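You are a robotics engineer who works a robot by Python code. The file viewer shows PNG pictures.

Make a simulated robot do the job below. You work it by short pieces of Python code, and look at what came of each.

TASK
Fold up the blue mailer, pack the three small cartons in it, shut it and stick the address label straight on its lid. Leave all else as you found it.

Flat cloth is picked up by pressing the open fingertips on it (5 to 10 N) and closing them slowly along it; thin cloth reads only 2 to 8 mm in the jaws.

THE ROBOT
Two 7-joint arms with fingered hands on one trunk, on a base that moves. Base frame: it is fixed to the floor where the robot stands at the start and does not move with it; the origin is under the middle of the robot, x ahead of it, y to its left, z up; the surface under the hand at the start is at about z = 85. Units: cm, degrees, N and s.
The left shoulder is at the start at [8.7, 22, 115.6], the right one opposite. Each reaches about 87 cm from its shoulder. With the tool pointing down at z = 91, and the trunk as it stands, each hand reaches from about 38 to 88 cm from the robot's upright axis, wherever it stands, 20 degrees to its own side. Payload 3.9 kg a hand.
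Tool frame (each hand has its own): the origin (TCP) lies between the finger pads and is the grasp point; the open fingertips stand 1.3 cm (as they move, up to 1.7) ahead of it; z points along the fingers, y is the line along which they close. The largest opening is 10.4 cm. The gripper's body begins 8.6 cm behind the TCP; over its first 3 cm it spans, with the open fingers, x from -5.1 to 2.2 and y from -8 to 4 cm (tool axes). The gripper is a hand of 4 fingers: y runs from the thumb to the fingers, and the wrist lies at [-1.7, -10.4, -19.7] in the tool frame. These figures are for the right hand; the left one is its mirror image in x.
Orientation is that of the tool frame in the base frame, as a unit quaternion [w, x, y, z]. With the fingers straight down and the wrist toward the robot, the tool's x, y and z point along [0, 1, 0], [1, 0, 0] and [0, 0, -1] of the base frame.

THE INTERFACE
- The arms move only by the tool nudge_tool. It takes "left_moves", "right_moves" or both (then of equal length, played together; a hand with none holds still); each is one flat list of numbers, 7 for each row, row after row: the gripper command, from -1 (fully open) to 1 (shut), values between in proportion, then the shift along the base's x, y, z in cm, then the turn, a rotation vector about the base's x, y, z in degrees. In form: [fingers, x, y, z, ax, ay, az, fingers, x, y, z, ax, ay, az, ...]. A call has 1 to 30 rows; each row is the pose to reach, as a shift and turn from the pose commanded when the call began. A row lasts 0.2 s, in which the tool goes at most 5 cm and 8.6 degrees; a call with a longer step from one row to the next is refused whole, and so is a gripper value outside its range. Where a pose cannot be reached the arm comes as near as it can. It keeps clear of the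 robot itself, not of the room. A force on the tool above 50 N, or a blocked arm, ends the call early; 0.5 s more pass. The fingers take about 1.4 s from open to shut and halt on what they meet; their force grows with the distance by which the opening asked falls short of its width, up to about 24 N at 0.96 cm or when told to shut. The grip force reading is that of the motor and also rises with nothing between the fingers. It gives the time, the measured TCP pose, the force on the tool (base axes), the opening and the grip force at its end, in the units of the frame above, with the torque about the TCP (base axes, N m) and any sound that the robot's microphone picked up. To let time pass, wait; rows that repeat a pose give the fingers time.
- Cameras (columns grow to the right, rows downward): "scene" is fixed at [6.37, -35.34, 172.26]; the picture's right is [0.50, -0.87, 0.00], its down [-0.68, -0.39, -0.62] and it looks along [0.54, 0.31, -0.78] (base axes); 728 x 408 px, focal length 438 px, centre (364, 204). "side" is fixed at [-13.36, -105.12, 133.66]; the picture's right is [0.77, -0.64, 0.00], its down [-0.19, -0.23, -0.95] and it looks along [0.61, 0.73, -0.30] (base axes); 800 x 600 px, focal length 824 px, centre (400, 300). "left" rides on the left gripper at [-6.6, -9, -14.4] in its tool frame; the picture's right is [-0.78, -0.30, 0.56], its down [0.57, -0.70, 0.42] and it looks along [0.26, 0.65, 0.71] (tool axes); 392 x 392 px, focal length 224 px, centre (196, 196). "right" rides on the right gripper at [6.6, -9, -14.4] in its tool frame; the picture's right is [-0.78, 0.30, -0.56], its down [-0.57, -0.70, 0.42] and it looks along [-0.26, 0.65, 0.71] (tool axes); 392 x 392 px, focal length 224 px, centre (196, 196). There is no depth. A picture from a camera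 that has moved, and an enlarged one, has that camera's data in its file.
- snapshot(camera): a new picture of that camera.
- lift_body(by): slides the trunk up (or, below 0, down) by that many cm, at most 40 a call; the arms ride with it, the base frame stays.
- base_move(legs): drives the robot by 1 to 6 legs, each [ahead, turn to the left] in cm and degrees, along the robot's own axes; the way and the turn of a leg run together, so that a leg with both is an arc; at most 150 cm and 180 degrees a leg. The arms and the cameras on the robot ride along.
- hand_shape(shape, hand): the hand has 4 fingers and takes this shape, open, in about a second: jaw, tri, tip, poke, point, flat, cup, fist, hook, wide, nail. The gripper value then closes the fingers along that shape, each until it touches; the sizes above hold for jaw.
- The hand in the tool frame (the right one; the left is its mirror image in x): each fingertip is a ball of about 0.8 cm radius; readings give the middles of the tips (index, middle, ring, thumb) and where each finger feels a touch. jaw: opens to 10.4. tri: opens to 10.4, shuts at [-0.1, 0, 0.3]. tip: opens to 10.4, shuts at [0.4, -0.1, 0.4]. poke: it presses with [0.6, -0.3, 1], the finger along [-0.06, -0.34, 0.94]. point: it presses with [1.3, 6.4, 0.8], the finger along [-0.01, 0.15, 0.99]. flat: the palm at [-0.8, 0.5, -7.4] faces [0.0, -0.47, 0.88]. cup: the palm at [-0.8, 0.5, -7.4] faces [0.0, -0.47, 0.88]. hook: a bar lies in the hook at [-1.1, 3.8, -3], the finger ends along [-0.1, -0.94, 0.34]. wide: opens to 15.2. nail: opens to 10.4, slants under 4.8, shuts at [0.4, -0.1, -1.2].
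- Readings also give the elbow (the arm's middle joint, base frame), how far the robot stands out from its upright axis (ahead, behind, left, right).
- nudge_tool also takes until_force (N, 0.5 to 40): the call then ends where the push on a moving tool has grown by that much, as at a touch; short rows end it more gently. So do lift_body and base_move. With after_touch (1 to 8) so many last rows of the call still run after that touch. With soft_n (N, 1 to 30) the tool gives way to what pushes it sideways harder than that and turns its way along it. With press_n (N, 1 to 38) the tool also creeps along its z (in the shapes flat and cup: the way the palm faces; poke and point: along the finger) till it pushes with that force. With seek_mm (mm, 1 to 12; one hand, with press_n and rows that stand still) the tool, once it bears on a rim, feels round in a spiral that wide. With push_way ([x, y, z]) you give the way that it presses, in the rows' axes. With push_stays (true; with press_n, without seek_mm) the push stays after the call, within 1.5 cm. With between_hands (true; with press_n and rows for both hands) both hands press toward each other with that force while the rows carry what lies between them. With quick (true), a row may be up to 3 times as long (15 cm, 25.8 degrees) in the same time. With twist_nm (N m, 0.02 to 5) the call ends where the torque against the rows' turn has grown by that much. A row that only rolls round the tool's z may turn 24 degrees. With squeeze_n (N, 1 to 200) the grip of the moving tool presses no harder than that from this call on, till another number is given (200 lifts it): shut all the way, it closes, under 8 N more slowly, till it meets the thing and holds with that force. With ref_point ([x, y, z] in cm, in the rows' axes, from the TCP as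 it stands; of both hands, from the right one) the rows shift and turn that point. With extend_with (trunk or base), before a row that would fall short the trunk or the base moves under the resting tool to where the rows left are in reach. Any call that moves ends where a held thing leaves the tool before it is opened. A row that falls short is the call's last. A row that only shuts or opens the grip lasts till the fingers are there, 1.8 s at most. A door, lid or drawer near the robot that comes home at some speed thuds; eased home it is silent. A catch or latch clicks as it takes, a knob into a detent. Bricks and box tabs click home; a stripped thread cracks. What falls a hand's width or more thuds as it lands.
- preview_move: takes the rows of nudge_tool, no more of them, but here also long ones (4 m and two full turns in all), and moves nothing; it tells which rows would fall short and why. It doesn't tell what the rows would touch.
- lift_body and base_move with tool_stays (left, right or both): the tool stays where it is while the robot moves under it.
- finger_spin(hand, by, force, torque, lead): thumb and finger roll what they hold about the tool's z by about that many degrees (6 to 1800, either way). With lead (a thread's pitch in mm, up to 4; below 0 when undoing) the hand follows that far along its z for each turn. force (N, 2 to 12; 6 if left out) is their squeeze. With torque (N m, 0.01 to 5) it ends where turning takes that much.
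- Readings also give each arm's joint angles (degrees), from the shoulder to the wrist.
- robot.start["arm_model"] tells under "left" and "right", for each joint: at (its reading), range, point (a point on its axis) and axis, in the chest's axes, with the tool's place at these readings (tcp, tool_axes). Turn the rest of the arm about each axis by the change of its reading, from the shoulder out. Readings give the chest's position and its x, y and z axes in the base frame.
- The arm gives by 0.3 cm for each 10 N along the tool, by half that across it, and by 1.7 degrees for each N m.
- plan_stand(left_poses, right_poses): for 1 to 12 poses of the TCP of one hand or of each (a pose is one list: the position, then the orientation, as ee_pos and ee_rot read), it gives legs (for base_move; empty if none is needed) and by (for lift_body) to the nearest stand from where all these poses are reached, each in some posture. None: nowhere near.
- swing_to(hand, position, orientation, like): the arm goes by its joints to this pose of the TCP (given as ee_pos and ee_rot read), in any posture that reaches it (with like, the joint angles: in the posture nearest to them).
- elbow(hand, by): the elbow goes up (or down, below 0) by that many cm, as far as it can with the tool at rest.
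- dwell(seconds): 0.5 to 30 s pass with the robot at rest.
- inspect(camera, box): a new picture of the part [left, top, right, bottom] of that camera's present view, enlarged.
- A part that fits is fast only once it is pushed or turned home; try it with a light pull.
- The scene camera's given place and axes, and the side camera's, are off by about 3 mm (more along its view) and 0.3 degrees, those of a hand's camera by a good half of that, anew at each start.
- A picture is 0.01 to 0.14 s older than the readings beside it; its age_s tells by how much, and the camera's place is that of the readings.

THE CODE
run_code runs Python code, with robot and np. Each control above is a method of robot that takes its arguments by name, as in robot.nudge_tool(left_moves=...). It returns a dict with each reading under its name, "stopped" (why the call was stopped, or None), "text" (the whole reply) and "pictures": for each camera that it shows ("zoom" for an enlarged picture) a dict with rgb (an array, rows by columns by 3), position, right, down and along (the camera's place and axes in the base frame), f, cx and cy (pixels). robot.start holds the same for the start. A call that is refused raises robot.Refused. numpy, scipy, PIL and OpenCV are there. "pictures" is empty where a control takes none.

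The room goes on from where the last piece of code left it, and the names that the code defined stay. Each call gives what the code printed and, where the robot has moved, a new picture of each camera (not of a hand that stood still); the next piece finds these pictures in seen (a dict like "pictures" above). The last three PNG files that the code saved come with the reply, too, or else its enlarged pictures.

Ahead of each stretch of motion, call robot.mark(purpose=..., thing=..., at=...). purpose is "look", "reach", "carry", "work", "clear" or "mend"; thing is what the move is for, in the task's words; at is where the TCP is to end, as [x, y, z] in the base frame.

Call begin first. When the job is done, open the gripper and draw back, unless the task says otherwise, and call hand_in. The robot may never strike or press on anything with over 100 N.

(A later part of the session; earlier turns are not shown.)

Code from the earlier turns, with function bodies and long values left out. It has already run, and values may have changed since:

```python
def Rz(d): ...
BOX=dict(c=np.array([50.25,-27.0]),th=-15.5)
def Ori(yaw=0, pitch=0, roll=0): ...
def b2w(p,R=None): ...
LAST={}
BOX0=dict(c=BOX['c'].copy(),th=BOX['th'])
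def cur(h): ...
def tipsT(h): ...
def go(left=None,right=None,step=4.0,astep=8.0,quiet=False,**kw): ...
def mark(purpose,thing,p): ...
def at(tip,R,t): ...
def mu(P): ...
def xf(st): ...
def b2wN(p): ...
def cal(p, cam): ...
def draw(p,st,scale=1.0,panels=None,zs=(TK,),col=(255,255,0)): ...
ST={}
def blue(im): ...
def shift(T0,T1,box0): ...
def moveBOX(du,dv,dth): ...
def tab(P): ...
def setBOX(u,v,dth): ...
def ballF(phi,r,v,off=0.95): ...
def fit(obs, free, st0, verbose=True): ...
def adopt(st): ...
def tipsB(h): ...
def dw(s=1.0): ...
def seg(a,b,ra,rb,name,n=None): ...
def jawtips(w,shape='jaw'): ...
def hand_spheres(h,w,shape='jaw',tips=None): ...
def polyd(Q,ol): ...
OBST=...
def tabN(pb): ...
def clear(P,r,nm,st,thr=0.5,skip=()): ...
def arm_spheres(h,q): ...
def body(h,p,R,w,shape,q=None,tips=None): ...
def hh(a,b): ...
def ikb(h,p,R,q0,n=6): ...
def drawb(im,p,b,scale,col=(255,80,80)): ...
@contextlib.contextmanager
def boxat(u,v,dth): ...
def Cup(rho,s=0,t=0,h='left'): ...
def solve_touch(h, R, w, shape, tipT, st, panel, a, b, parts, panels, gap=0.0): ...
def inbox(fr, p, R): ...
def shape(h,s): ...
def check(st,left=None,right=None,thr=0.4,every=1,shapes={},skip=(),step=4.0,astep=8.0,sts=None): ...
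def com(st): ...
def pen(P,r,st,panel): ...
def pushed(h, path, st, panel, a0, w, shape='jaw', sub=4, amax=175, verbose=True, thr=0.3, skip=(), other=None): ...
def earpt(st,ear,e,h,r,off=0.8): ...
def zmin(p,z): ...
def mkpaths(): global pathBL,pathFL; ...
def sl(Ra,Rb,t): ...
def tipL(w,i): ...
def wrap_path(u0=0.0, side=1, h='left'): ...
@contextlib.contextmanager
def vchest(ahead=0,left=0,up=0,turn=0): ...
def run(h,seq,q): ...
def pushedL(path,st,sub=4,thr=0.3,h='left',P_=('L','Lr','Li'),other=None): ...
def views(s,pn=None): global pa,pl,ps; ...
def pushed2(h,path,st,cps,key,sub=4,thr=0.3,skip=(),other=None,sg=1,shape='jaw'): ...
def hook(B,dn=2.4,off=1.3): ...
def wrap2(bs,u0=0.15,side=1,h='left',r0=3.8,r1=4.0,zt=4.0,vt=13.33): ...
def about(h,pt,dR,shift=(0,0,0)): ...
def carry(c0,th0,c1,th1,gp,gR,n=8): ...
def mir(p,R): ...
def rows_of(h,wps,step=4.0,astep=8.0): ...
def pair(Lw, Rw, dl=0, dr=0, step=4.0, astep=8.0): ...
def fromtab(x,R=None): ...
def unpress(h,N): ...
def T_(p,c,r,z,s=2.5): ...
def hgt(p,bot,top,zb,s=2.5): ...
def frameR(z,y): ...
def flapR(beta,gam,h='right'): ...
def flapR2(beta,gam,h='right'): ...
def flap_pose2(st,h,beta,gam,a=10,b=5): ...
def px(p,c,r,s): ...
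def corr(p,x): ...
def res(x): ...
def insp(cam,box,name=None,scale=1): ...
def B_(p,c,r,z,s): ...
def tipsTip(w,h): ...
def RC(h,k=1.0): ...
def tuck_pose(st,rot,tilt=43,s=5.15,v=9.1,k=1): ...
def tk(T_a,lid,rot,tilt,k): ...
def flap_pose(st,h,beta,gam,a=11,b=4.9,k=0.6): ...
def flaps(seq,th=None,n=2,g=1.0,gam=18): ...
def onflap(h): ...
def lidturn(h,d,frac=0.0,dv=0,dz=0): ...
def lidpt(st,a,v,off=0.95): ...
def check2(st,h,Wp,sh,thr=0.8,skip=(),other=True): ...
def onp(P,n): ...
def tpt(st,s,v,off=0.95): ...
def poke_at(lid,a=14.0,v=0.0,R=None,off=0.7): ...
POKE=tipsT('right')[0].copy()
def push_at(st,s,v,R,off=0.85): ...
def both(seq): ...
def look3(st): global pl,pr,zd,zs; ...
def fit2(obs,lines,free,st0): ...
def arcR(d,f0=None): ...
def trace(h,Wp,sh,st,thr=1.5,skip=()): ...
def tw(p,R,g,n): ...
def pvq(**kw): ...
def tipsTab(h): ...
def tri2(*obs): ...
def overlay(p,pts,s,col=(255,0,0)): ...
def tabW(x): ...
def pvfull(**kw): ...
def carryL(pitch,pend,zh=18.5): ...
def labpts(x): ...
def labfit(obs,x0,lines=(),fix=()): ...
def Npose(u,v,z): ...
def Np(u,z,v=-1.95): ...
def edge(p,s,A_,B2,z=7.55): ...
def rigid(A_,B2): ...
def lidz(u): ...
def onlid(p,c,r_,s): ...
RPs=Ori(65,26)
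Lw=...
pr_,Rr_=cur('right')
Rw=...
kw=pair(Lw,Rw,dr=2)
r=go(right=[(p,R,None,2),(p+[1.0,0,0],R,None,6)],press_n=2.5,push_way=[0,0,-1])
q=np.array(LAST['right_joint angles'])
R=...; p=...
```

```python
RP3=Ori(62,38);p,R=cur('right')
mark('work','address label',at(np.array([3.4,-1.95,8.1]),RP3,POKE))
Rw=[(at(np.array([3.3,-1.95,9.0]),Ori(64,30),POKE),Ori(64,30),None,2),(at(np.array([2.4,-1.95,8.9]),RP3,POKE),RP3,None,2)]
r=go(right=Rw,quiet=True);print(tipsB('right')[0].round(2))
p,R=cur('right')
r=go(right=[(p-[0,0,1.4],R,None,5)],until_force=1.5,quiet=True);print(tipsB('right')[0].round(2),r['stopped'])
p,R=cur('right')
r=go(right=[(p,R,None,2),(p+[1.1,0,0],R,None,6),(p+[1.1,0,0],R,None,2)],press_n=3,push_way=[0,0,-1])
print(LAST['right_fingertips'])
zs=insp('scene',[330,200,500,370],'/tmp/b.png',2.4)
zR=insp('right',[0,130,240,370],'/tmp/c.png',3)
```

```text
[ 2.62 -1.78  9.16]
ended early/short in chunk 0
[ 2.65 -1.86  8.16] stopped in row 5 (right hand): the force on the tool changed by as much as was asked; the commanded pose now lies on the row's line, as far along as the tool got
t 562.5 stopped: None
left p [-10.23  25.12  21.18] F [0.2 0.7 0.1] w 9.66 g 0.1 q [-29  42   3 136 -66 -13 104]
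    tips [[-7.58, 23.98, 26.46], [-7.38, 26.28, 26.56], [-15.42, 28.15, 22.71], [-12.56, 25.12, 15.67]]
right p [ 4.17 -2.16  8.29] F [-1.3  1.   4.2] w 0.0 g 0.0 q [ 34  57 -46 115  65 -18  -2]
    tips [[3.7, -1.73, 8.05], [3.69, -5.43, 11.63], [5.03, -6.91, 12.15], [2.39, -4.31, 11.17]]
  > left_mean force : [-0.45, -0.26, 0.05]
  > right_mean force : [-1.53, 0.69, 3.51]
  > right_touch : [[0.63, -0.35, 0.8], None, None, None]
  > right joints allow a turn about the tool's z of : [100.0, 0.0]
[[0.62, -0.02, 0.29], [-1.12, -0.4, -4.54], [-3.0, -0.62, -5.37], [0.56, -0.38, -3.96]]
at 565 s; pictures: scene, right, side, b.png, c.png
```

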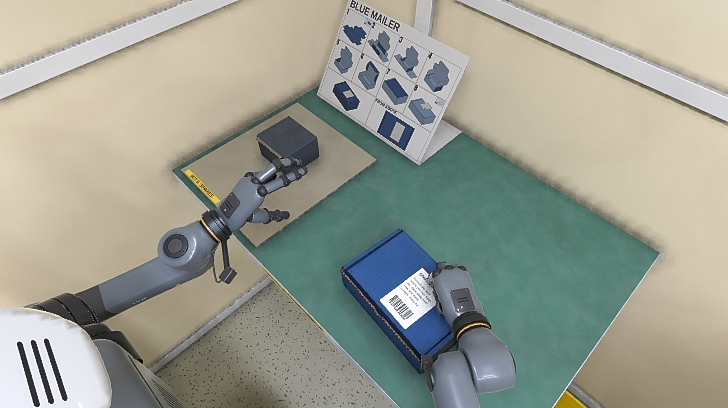

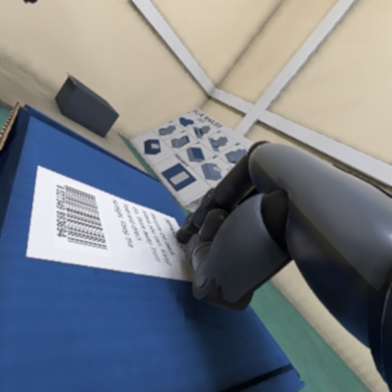

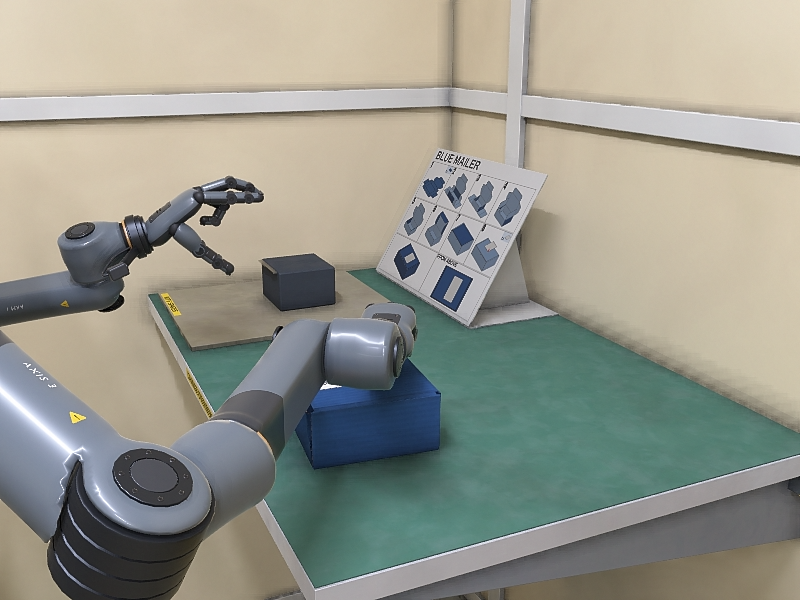

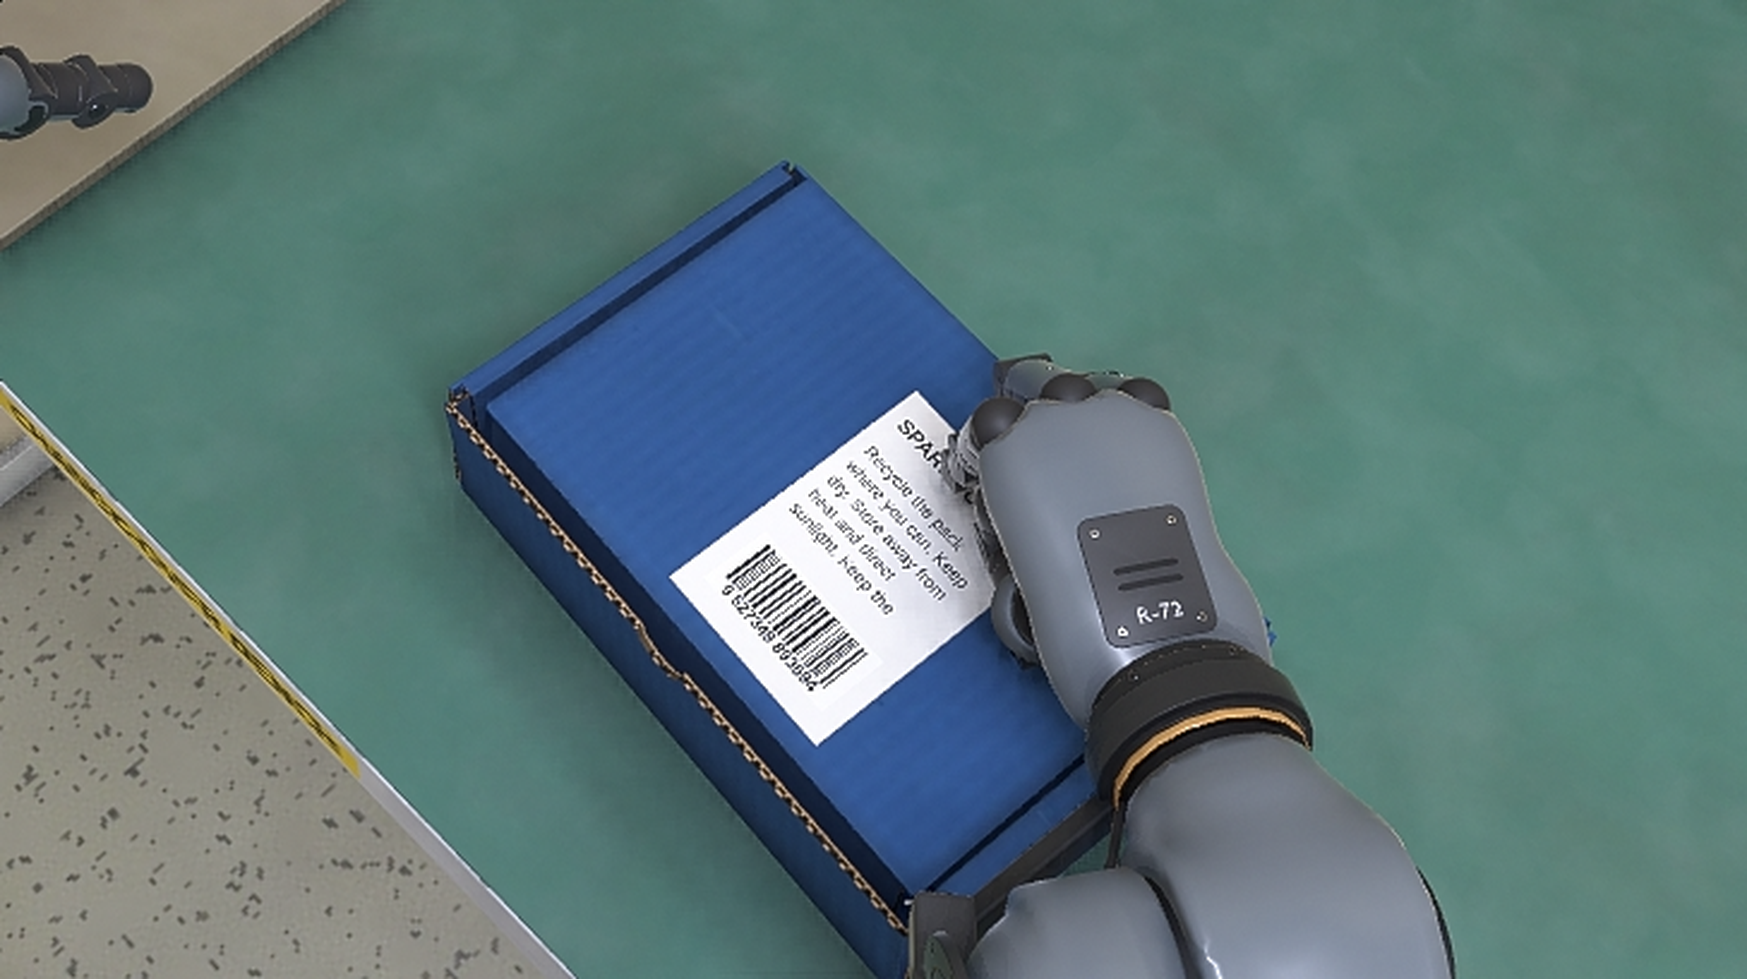

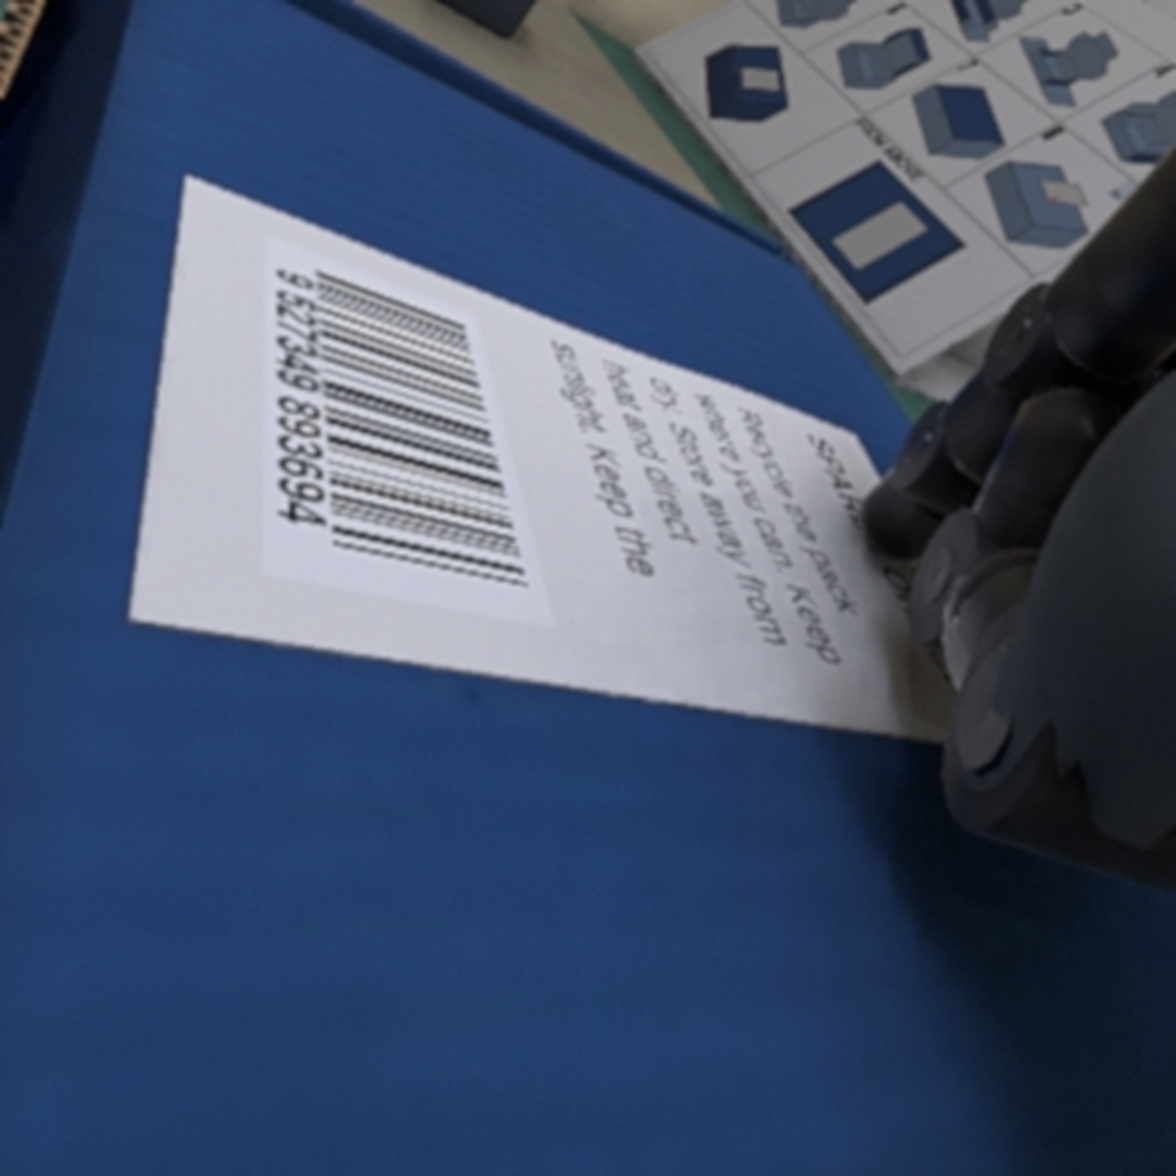

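```python
p,R=cur('right');t0=p+R@POKE;print(t0.round(2),tipsB('right')[0].round(2))
RP4=Ori(60,29)
def tz(u): return t0[2]-0.12+(u-3.7)*0.03
Rw=[(p-[0,0,0.1],R,None,4),(at(np.array([2.5,-1.95,tz(2.5)]),Ori(61,34),POKE),Ori(61,34),None,2),(at(np.array([0.5,-1.95,tz(0.5)]),RP4,POKE),RP4,None,3),(at(np.array([-5.4,-1.95,tz(-5.4)]),RP4,POKE),RP4,None,9),(at(np.array([-5.4,-1.95,tz(-5.4)]),RP4,POKE),RP4,None,3)]
print(pvq(right=Rw))
mark('work','address label',Rw[-1][0])
r=go(right=Rw,press_n=8,push_way=[0,0,-1])
print(LAST['right_fingertips'])
zs=insp('scene',[330,200,500,370],'/tmp/b.png',2.4)
zR=insp('right',[60,130,300,370],'/tmp/c.png',3)
```

```text
[ 3.63 -1.81  7.99] [ 3.7  -1.73  8.05]
(21, 'every row is in reach')
t 572.0 stopped: None
left p [-10.19  25.1   21.16] F [-0.1  0.9  0.6] w 9.66 g 0.0 q [-29  42   3 136 -66 -13 104]
    tips [[-7.53, 23.95, 26.43], [-7.33, 26.25, 26.53], [-15.37, 28.13, 22.7], [-12.53, 25.11, 15.66]]
right p [-4.68 -2.49  8.01] F [3.9 0.  7.5] w 0.0 g 0.1 q [ 22  56 -40 132  41 -34  17]
    tips [[-5.05, -1.78, 7.75], [-5.01, -5.27, 11.78], [-3.69, -6.73, 12.4], [-6.38, -4.15, 11.35]]
  > left_mean force : [-0.06, 0.31, -0.12]
  > right_mean force : [2.92, -1.29, 7.66]
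  > right_touch : [[0.71, -0.06, 0.83], None, None, None]
  > right joints allow a turn about the tool's z of : [110.0, -20.0]
[[0.68, 0.25, 0.43], [-1.12, -0.4, -4.54], [-3.0, -0.62, -5.37], [0.63, -0.35, -4.03]]
at 575 s; pictures: scene, right, side, b.png, c.png
```

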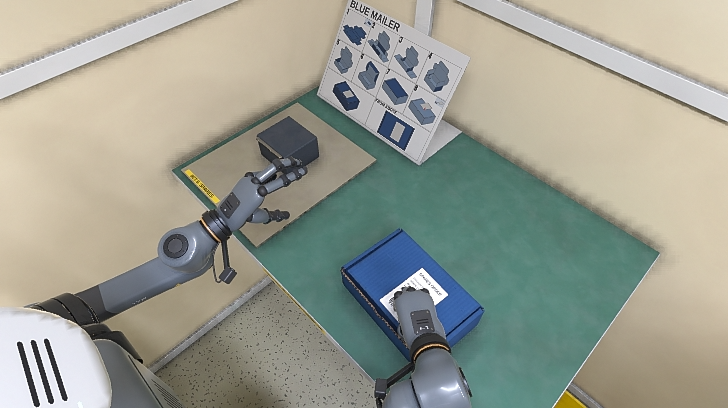

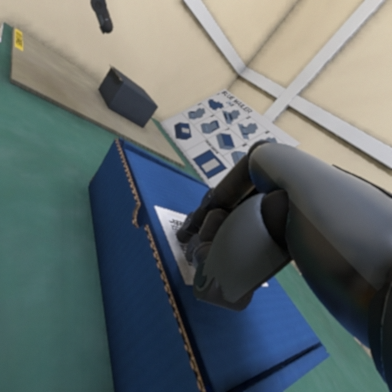

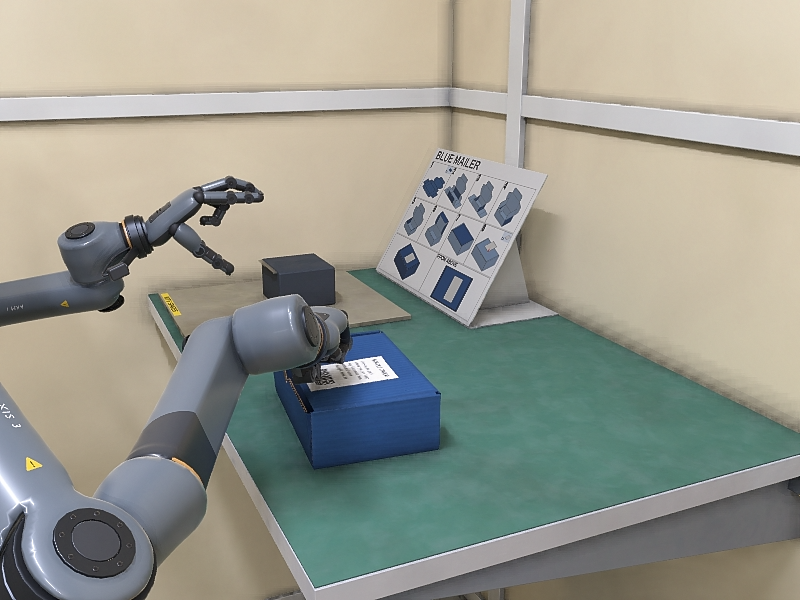

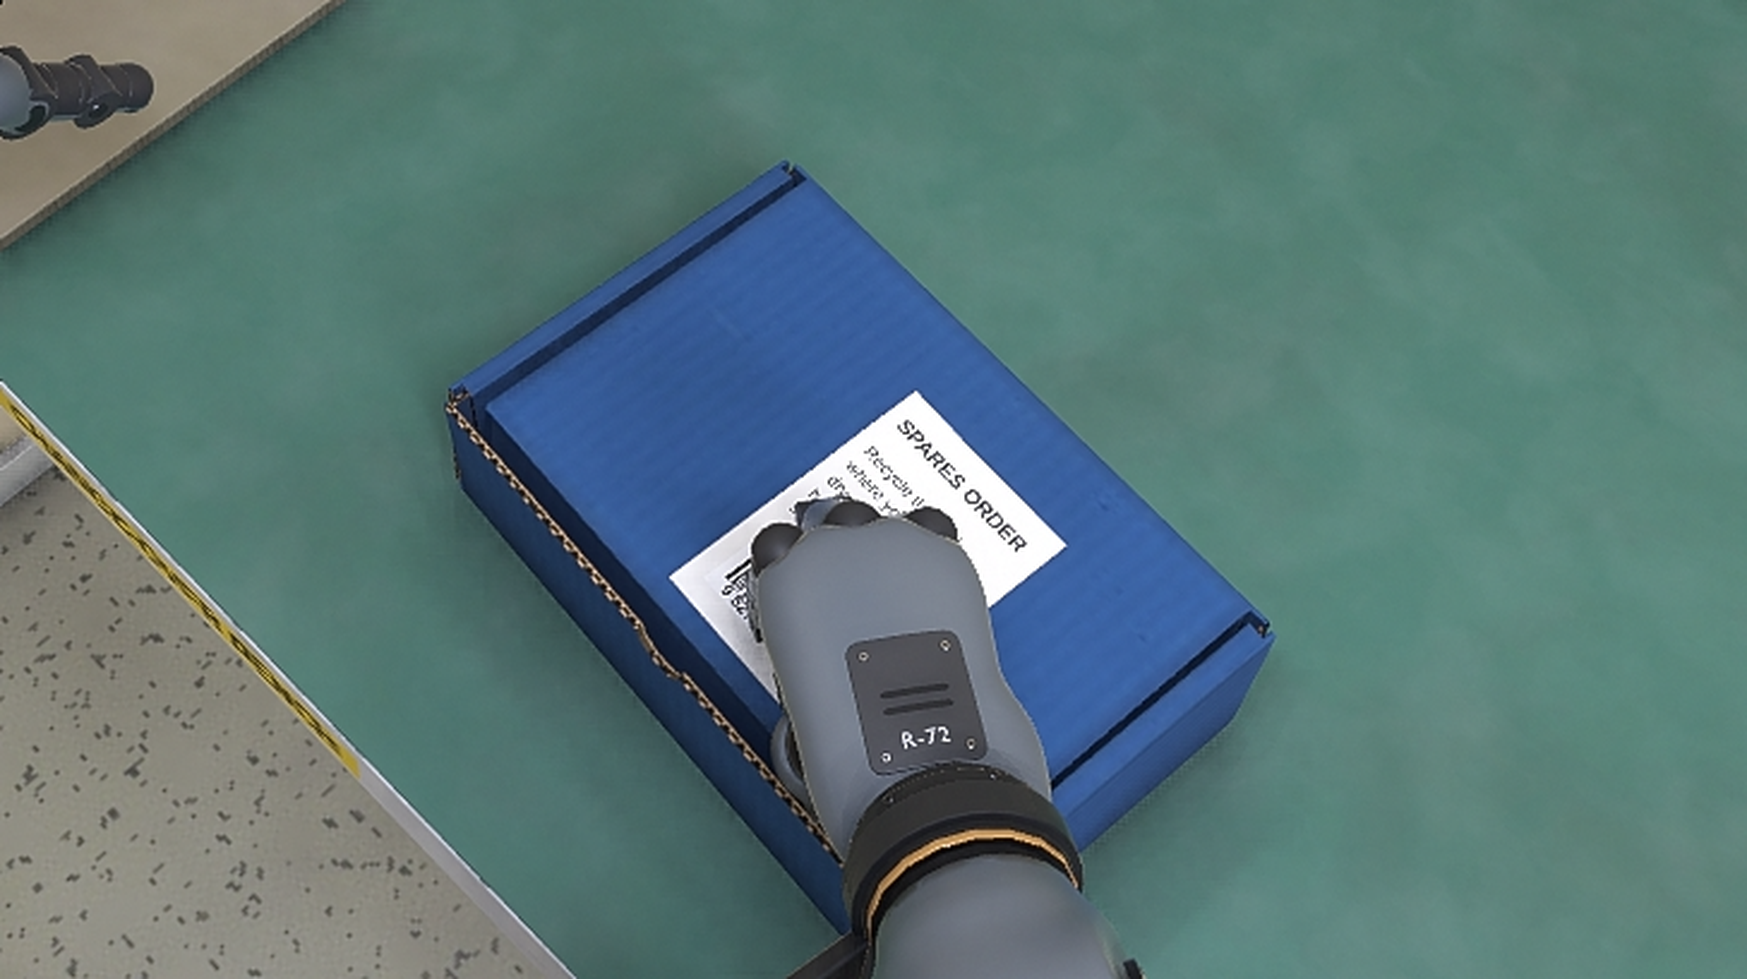

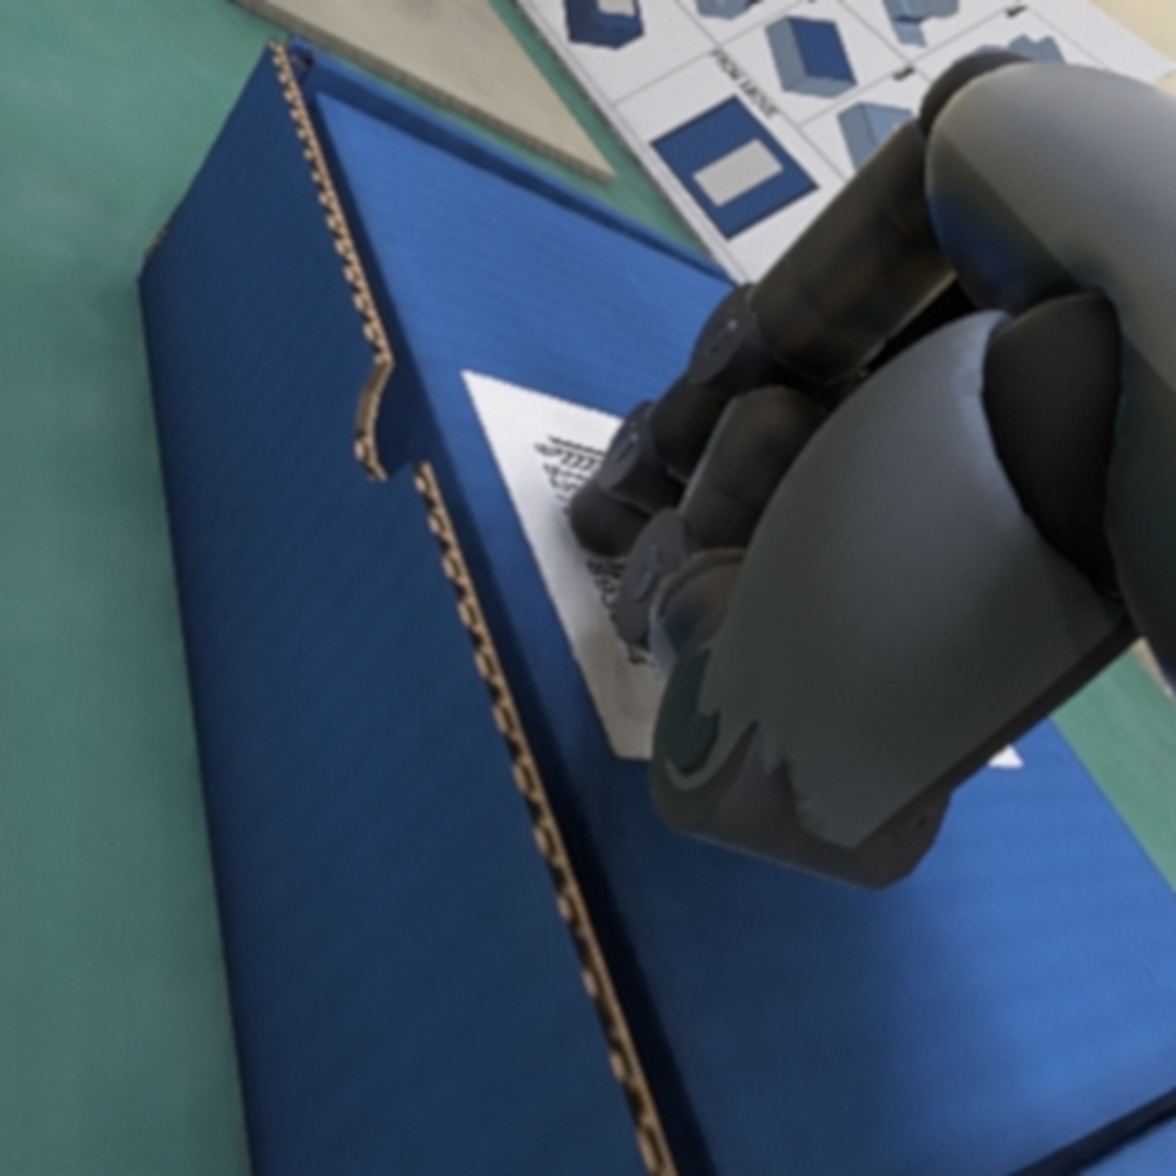

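```python
p,R=cur('right');t0=p+R@POKE;print(t0.round(2),list(OBST))
RP5=Ori(60,27)
def tp(u,v): return at(np.array([u,v,t0[2]+(u-t0[0])*0.03]),RP5,POKE)
Rw=[(tp(-5.4,-0.4),RP5,None,2),(tp(-5.3,0.4),RP5,None,1),(tp(-4.3,0.6),RP5,None,1),(tp(3.0,0.6),RP5,None,6),(tp(3.9,0.2),RP5,None,1),(tp(3.9,-4.0),RP5,None,4),(tp(3.2,-4.7),RP5,None,1),(tp(-5.5,-4.7),RP5,None,7),(tp(-5.5,-4.7),RP5,None,2)]
print(pvq(right=Rw))
q=np.array(LAST['right_joint angles']);ok=True
for w in Rw:
    q,ep,er=ikb('right',w[0],w[1],q);c={k:v for k,v in clear(*body('right',w[0],w[1],0.1,'poke',q,tipsT('right')),ST,3.0).items() if not k[0].startswith(('index','thumb','middle','ring'))}
    print(q.round(),c);ok&=all(v>1.5 for v in c.values())
if ok:
    mark('work','address label',Rw[-1][0])
    r=go(right=Rw,press_n=8,push_way=[0,0,-1])
    zs=insp('scene',[330,200,500,370],'/tmp/b.png',2.4)
```

```text
[-5.24 -2.16  7.7 ] ['tray', 'green', 'orange', 'disp', 'red', 'table', 'sheet', 'wallL', 'wallB', 'label', 'lip']
(25, 'every row is in reach')
[ 26.  53. -42. 131.  40. -39.  19.] {}
[ 26.  51. -43. 130.  39. -40.  20.] {}
[ 28.  51. -43. 128.  40. -40.  19.] {}
[ 38.  49. -46. 114.  53. -35.  11.] {}
[ 40.  50. -46. 113.  56. -35.   9.] {}
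[ 37.  57. -43. 116.  64. -32.   4.] {}
[ 36.  59. -43. 117.  64. -32.   4.] {}
[ 22.  63. -40. 134.  47. -33.  17.] {}
[ 22.  63. -40. 134.  47. -33.  17.] {}
t 582.1 stopped: None
left p [-10.19  25.11  21.16] F [-0.3 -0.2 -0.1] w 9.66 g 0.1 q [-29  42   3 136 -66 -13 104]
    tips [[-7.55, 23.97, 26.44], [-7.35, 26.27, 26.54], [-15.38, 28.14, 22.69], [-12.52, 25.11, 15.65]]
right p [-4.95 -4.88  8.19] F [ 2.4 -0.9  8.2] w 0.0 g 0.1 q [ 21  62 -38 134  48 -34  15]
    tips [[-5.33, -4.18, 7.92], [-5.2, -7.56, 12.04], [-3.86, -8.99, 12.67], [-6.57, -6.44, 11.61]]
  > left_mean force : [0.12, 0.06, -0.04]
  > right_mean force : [2.09, -1.12, 9.32]
  > right_touch : [[0.68, -0.04, 0.94], None, None, None]
  > right joints allow a turn about the tool's z of : [110.0, -210.0]
at 583 s; pictures: scene, right, side, b.png
```

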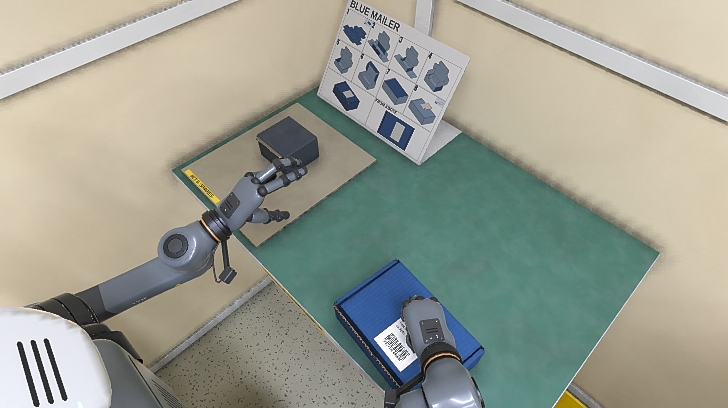

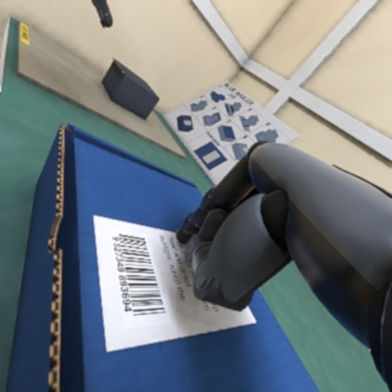

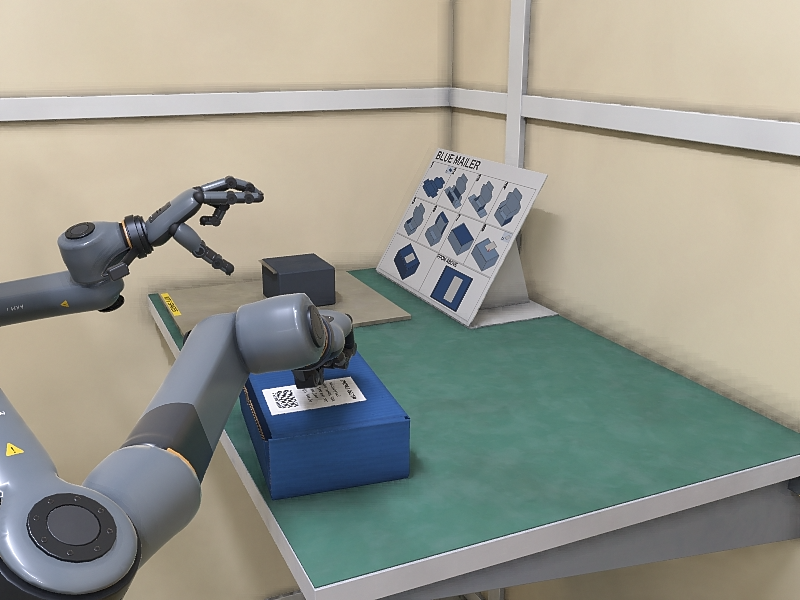

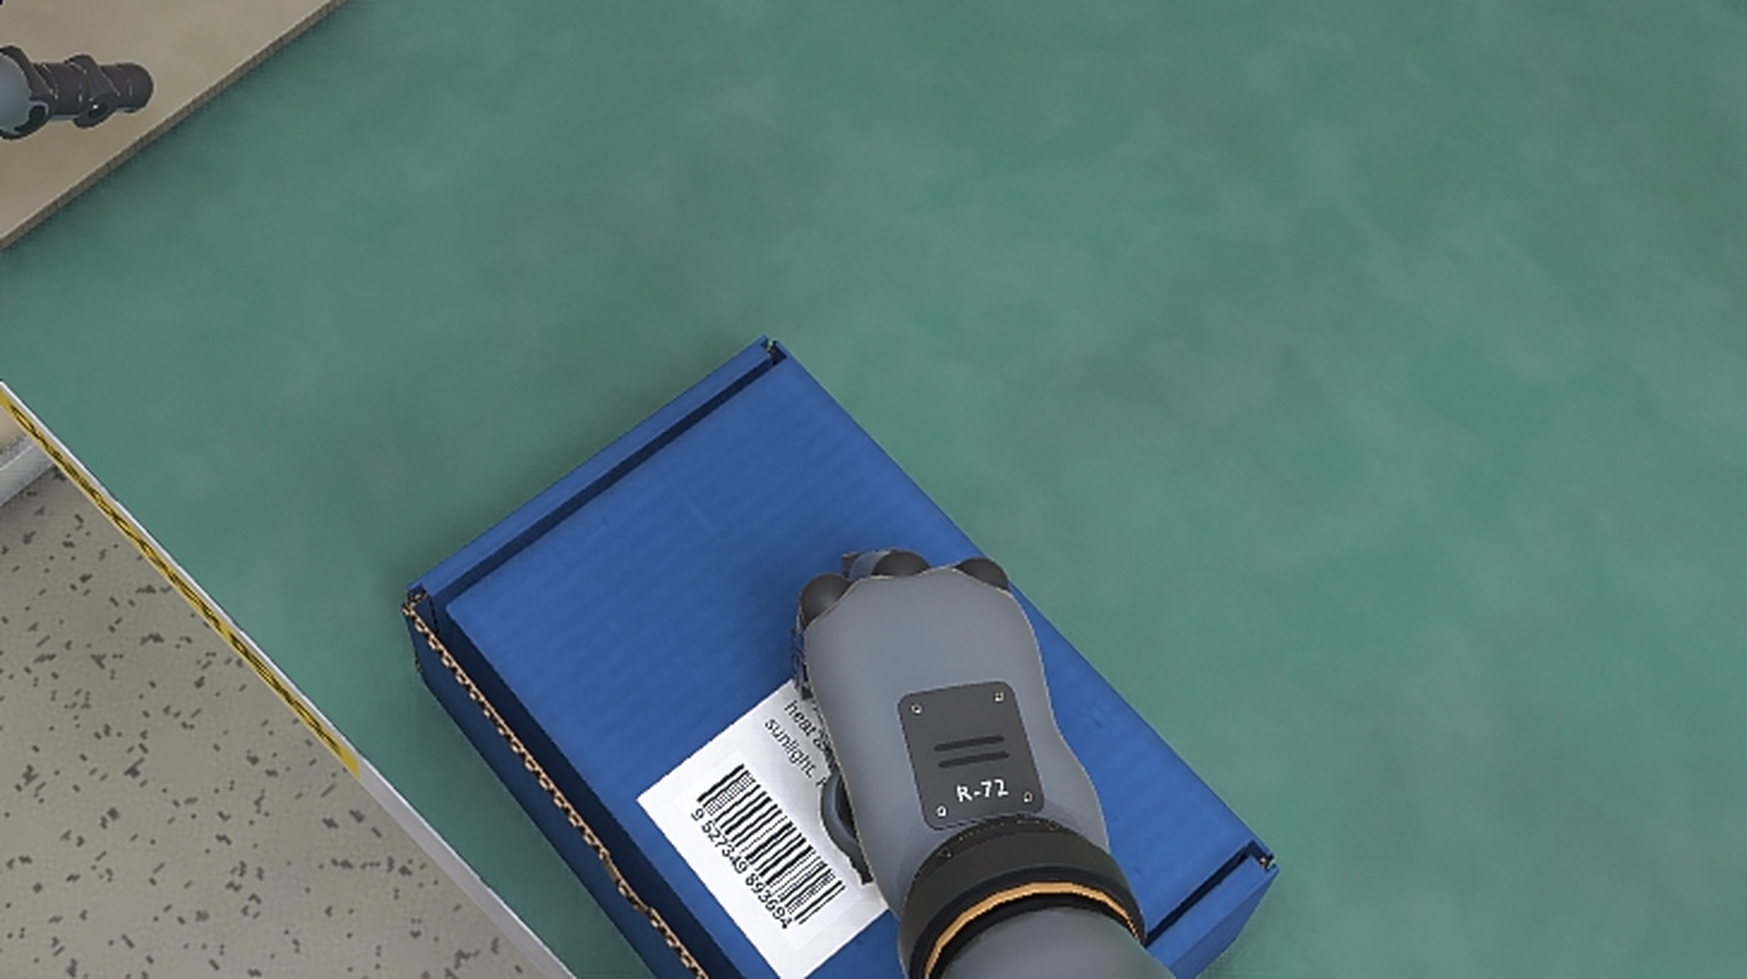

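```python
old=dict(wLB=(783,161),wLF=(458,382),lLF=(487,408),lLB=(803,178),wRB=(1276,636),NL=(669,577))
new=dict(wLB=(764,337),wLF=(413,585),lLF=(447,607),lLB=(784,357),wRB=(1280,870),NL=(637,799))
A_=np.array([B_(zs,*old[k],7.4,2.4)[:2] for k in old]);B2=np.array([B_(zs,*new[k],7.4,2.4)[:2] for k in old])
t,th=rigid(A_[:5],B2[:5]);print(t,th,((A_@Rz(th)[:2,:2].T+t)-B2).round(2).tolist())
moveBOX(t[0],t[1],th)
print('box in table',tab(b2w([0,0,0]))[:2].round(2),BOX['th']-BOX0['th'],[tab(b2w([u,v,0]))[:2].round(1).tolist() for u,v in((-8.1,12.5),(-8.1,-12.5))])
print(tipsB('right').round(2)[0],cur('right')[0].round(2))
zR=insp('right',[40,110,300,370],'/tmp/c.png',3)
zD=insp('side',[230,340,430,510],'/tmp/a.png',2)
```

```text
[-5.88281581 -5.38936005] -0.33996192330721164 [[-0.05, 0.01], [0.17, 0.04], [-0.09, -0.09], [-0.0, 0.03], [-0.03, 0.01], [-0.06, -0.02]]
box in table [-10.68  -1.69] -6.367652827118572 [[-17.3, 11.6], [-20.1, -13.2]]
[0.54 1.21 7.92] [0.93 0.51 8.19]
at 586 s; pictures: c.png, a.png
```

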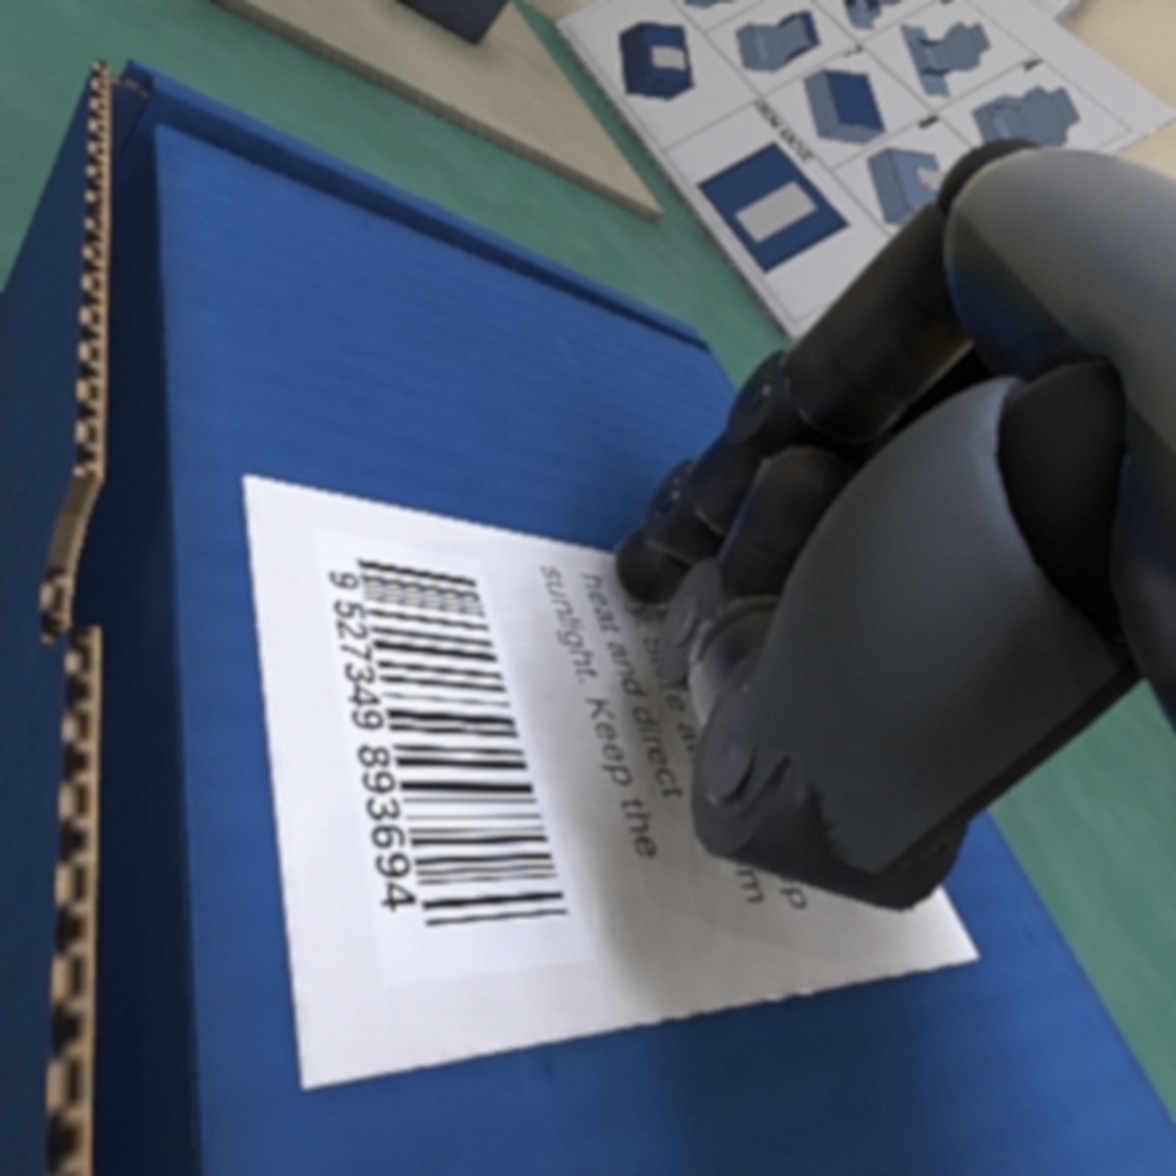

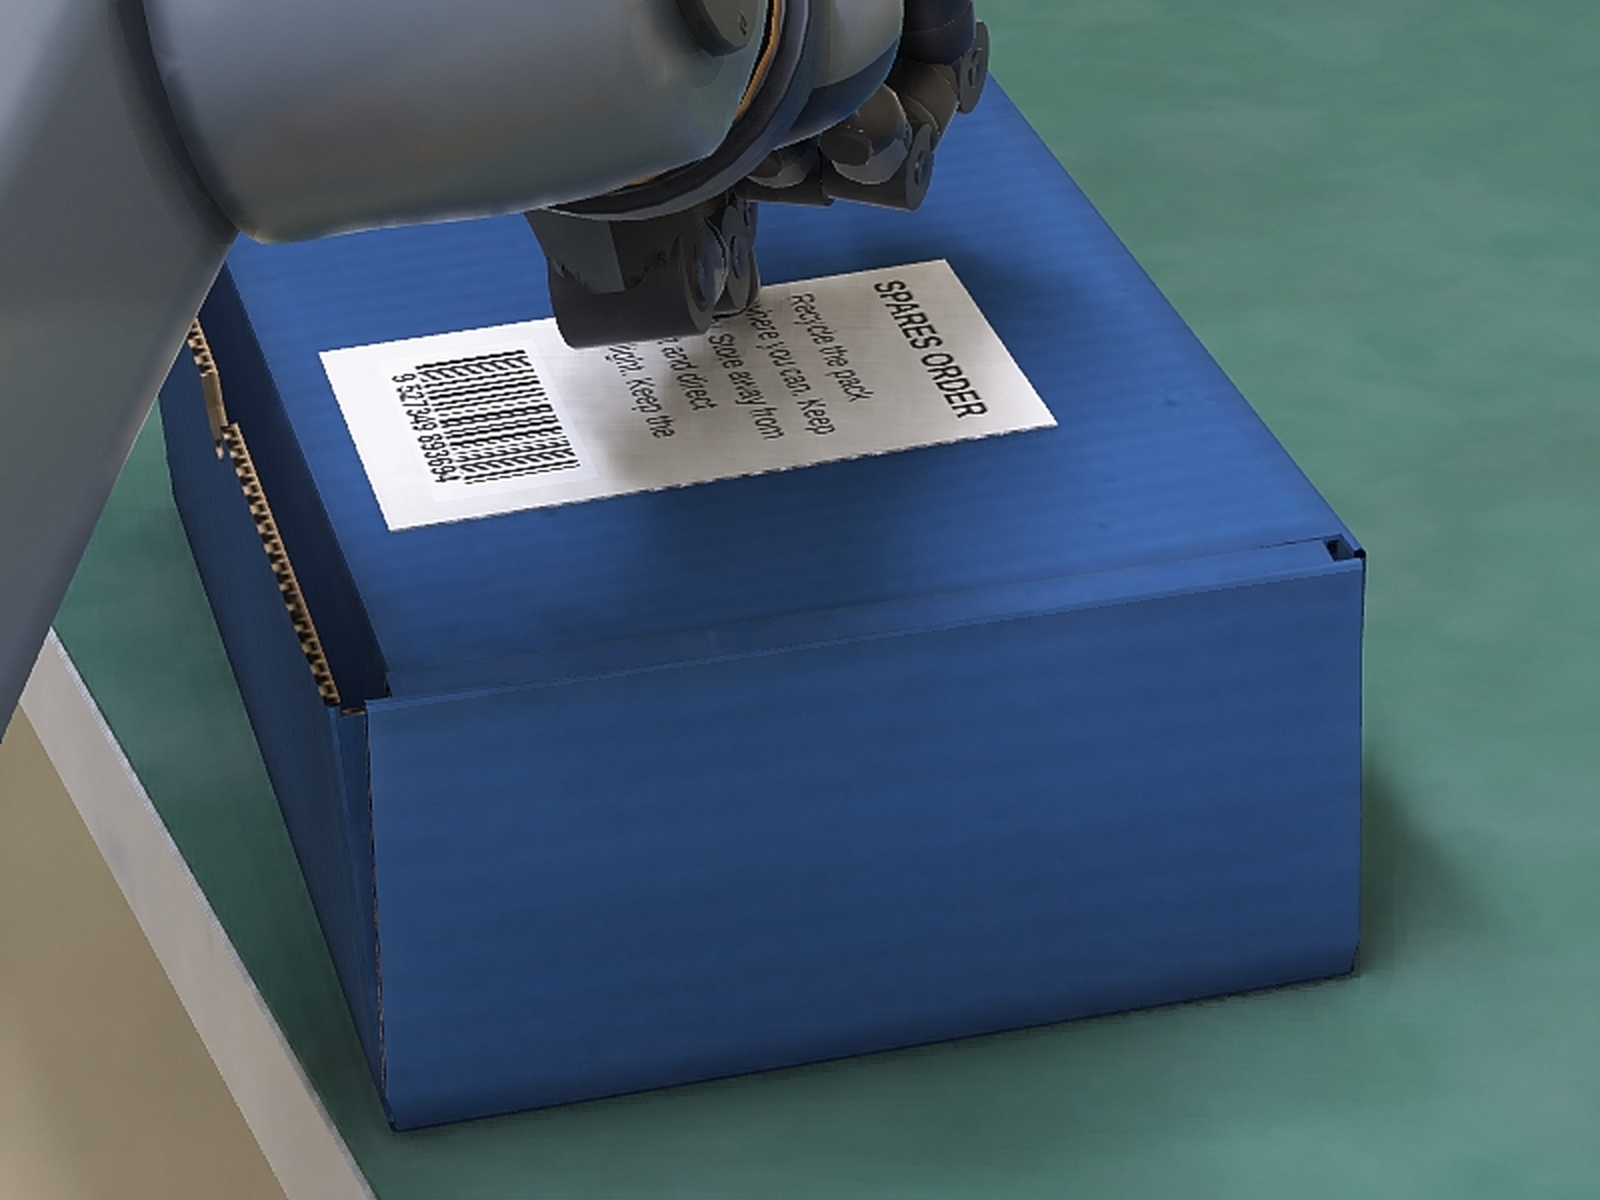

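```python
p,R=cur('right')
Rw=[(p+[0.6,0.6,0],R,None,2),(p+[4.5,2.0,0],R,None,4),(p+[9.0,3.0,0],R,None,5),(p+[9.6,3.1,0],R,None,2)]
print(pvq(right=Rw))
mark('mend','blue mailer',Rw[-1][0])
r=go(right=Rw,press_n=9,push_way=[0,0,-1])
zs=insp('scene',[330,200,500,370],'/tmp/b.png',2.4)
```

```text
(13, 'every row is in reach')
t 591.8 stopped: None
left p [-4.5  30.5  21.16] F [-0.2 -0.4  0.4] w 9.66 g 0.0 q [-29  42   3 136 -66 -14 104]
    tips [[-1.84, 29.37, 26.43], [-1.65, 31.67, 26.53], [-9.7, 33.5, 22.7], [-6.84, 30.5, 15.66]]
right p [10.49  3.56  7.87] F [ 1.1 -0.8  3.8] w 0.0 g 0.1 q [ 38  52 -44 114  59 -34   6]
    tips [[10.13, 4.46, 7.72], [10.28, 0.91, 11.74], [11.63, -0.51, 12.37], [8.89, 2.01, 11.31]]
  > right_touch : [[0.84, 0.0, 0.83], None, None, None]
  > right joints allow a turn about the tool's z of : [130.0, -180.0]
at 593 s; pictures: scene, right, side, b.png
```

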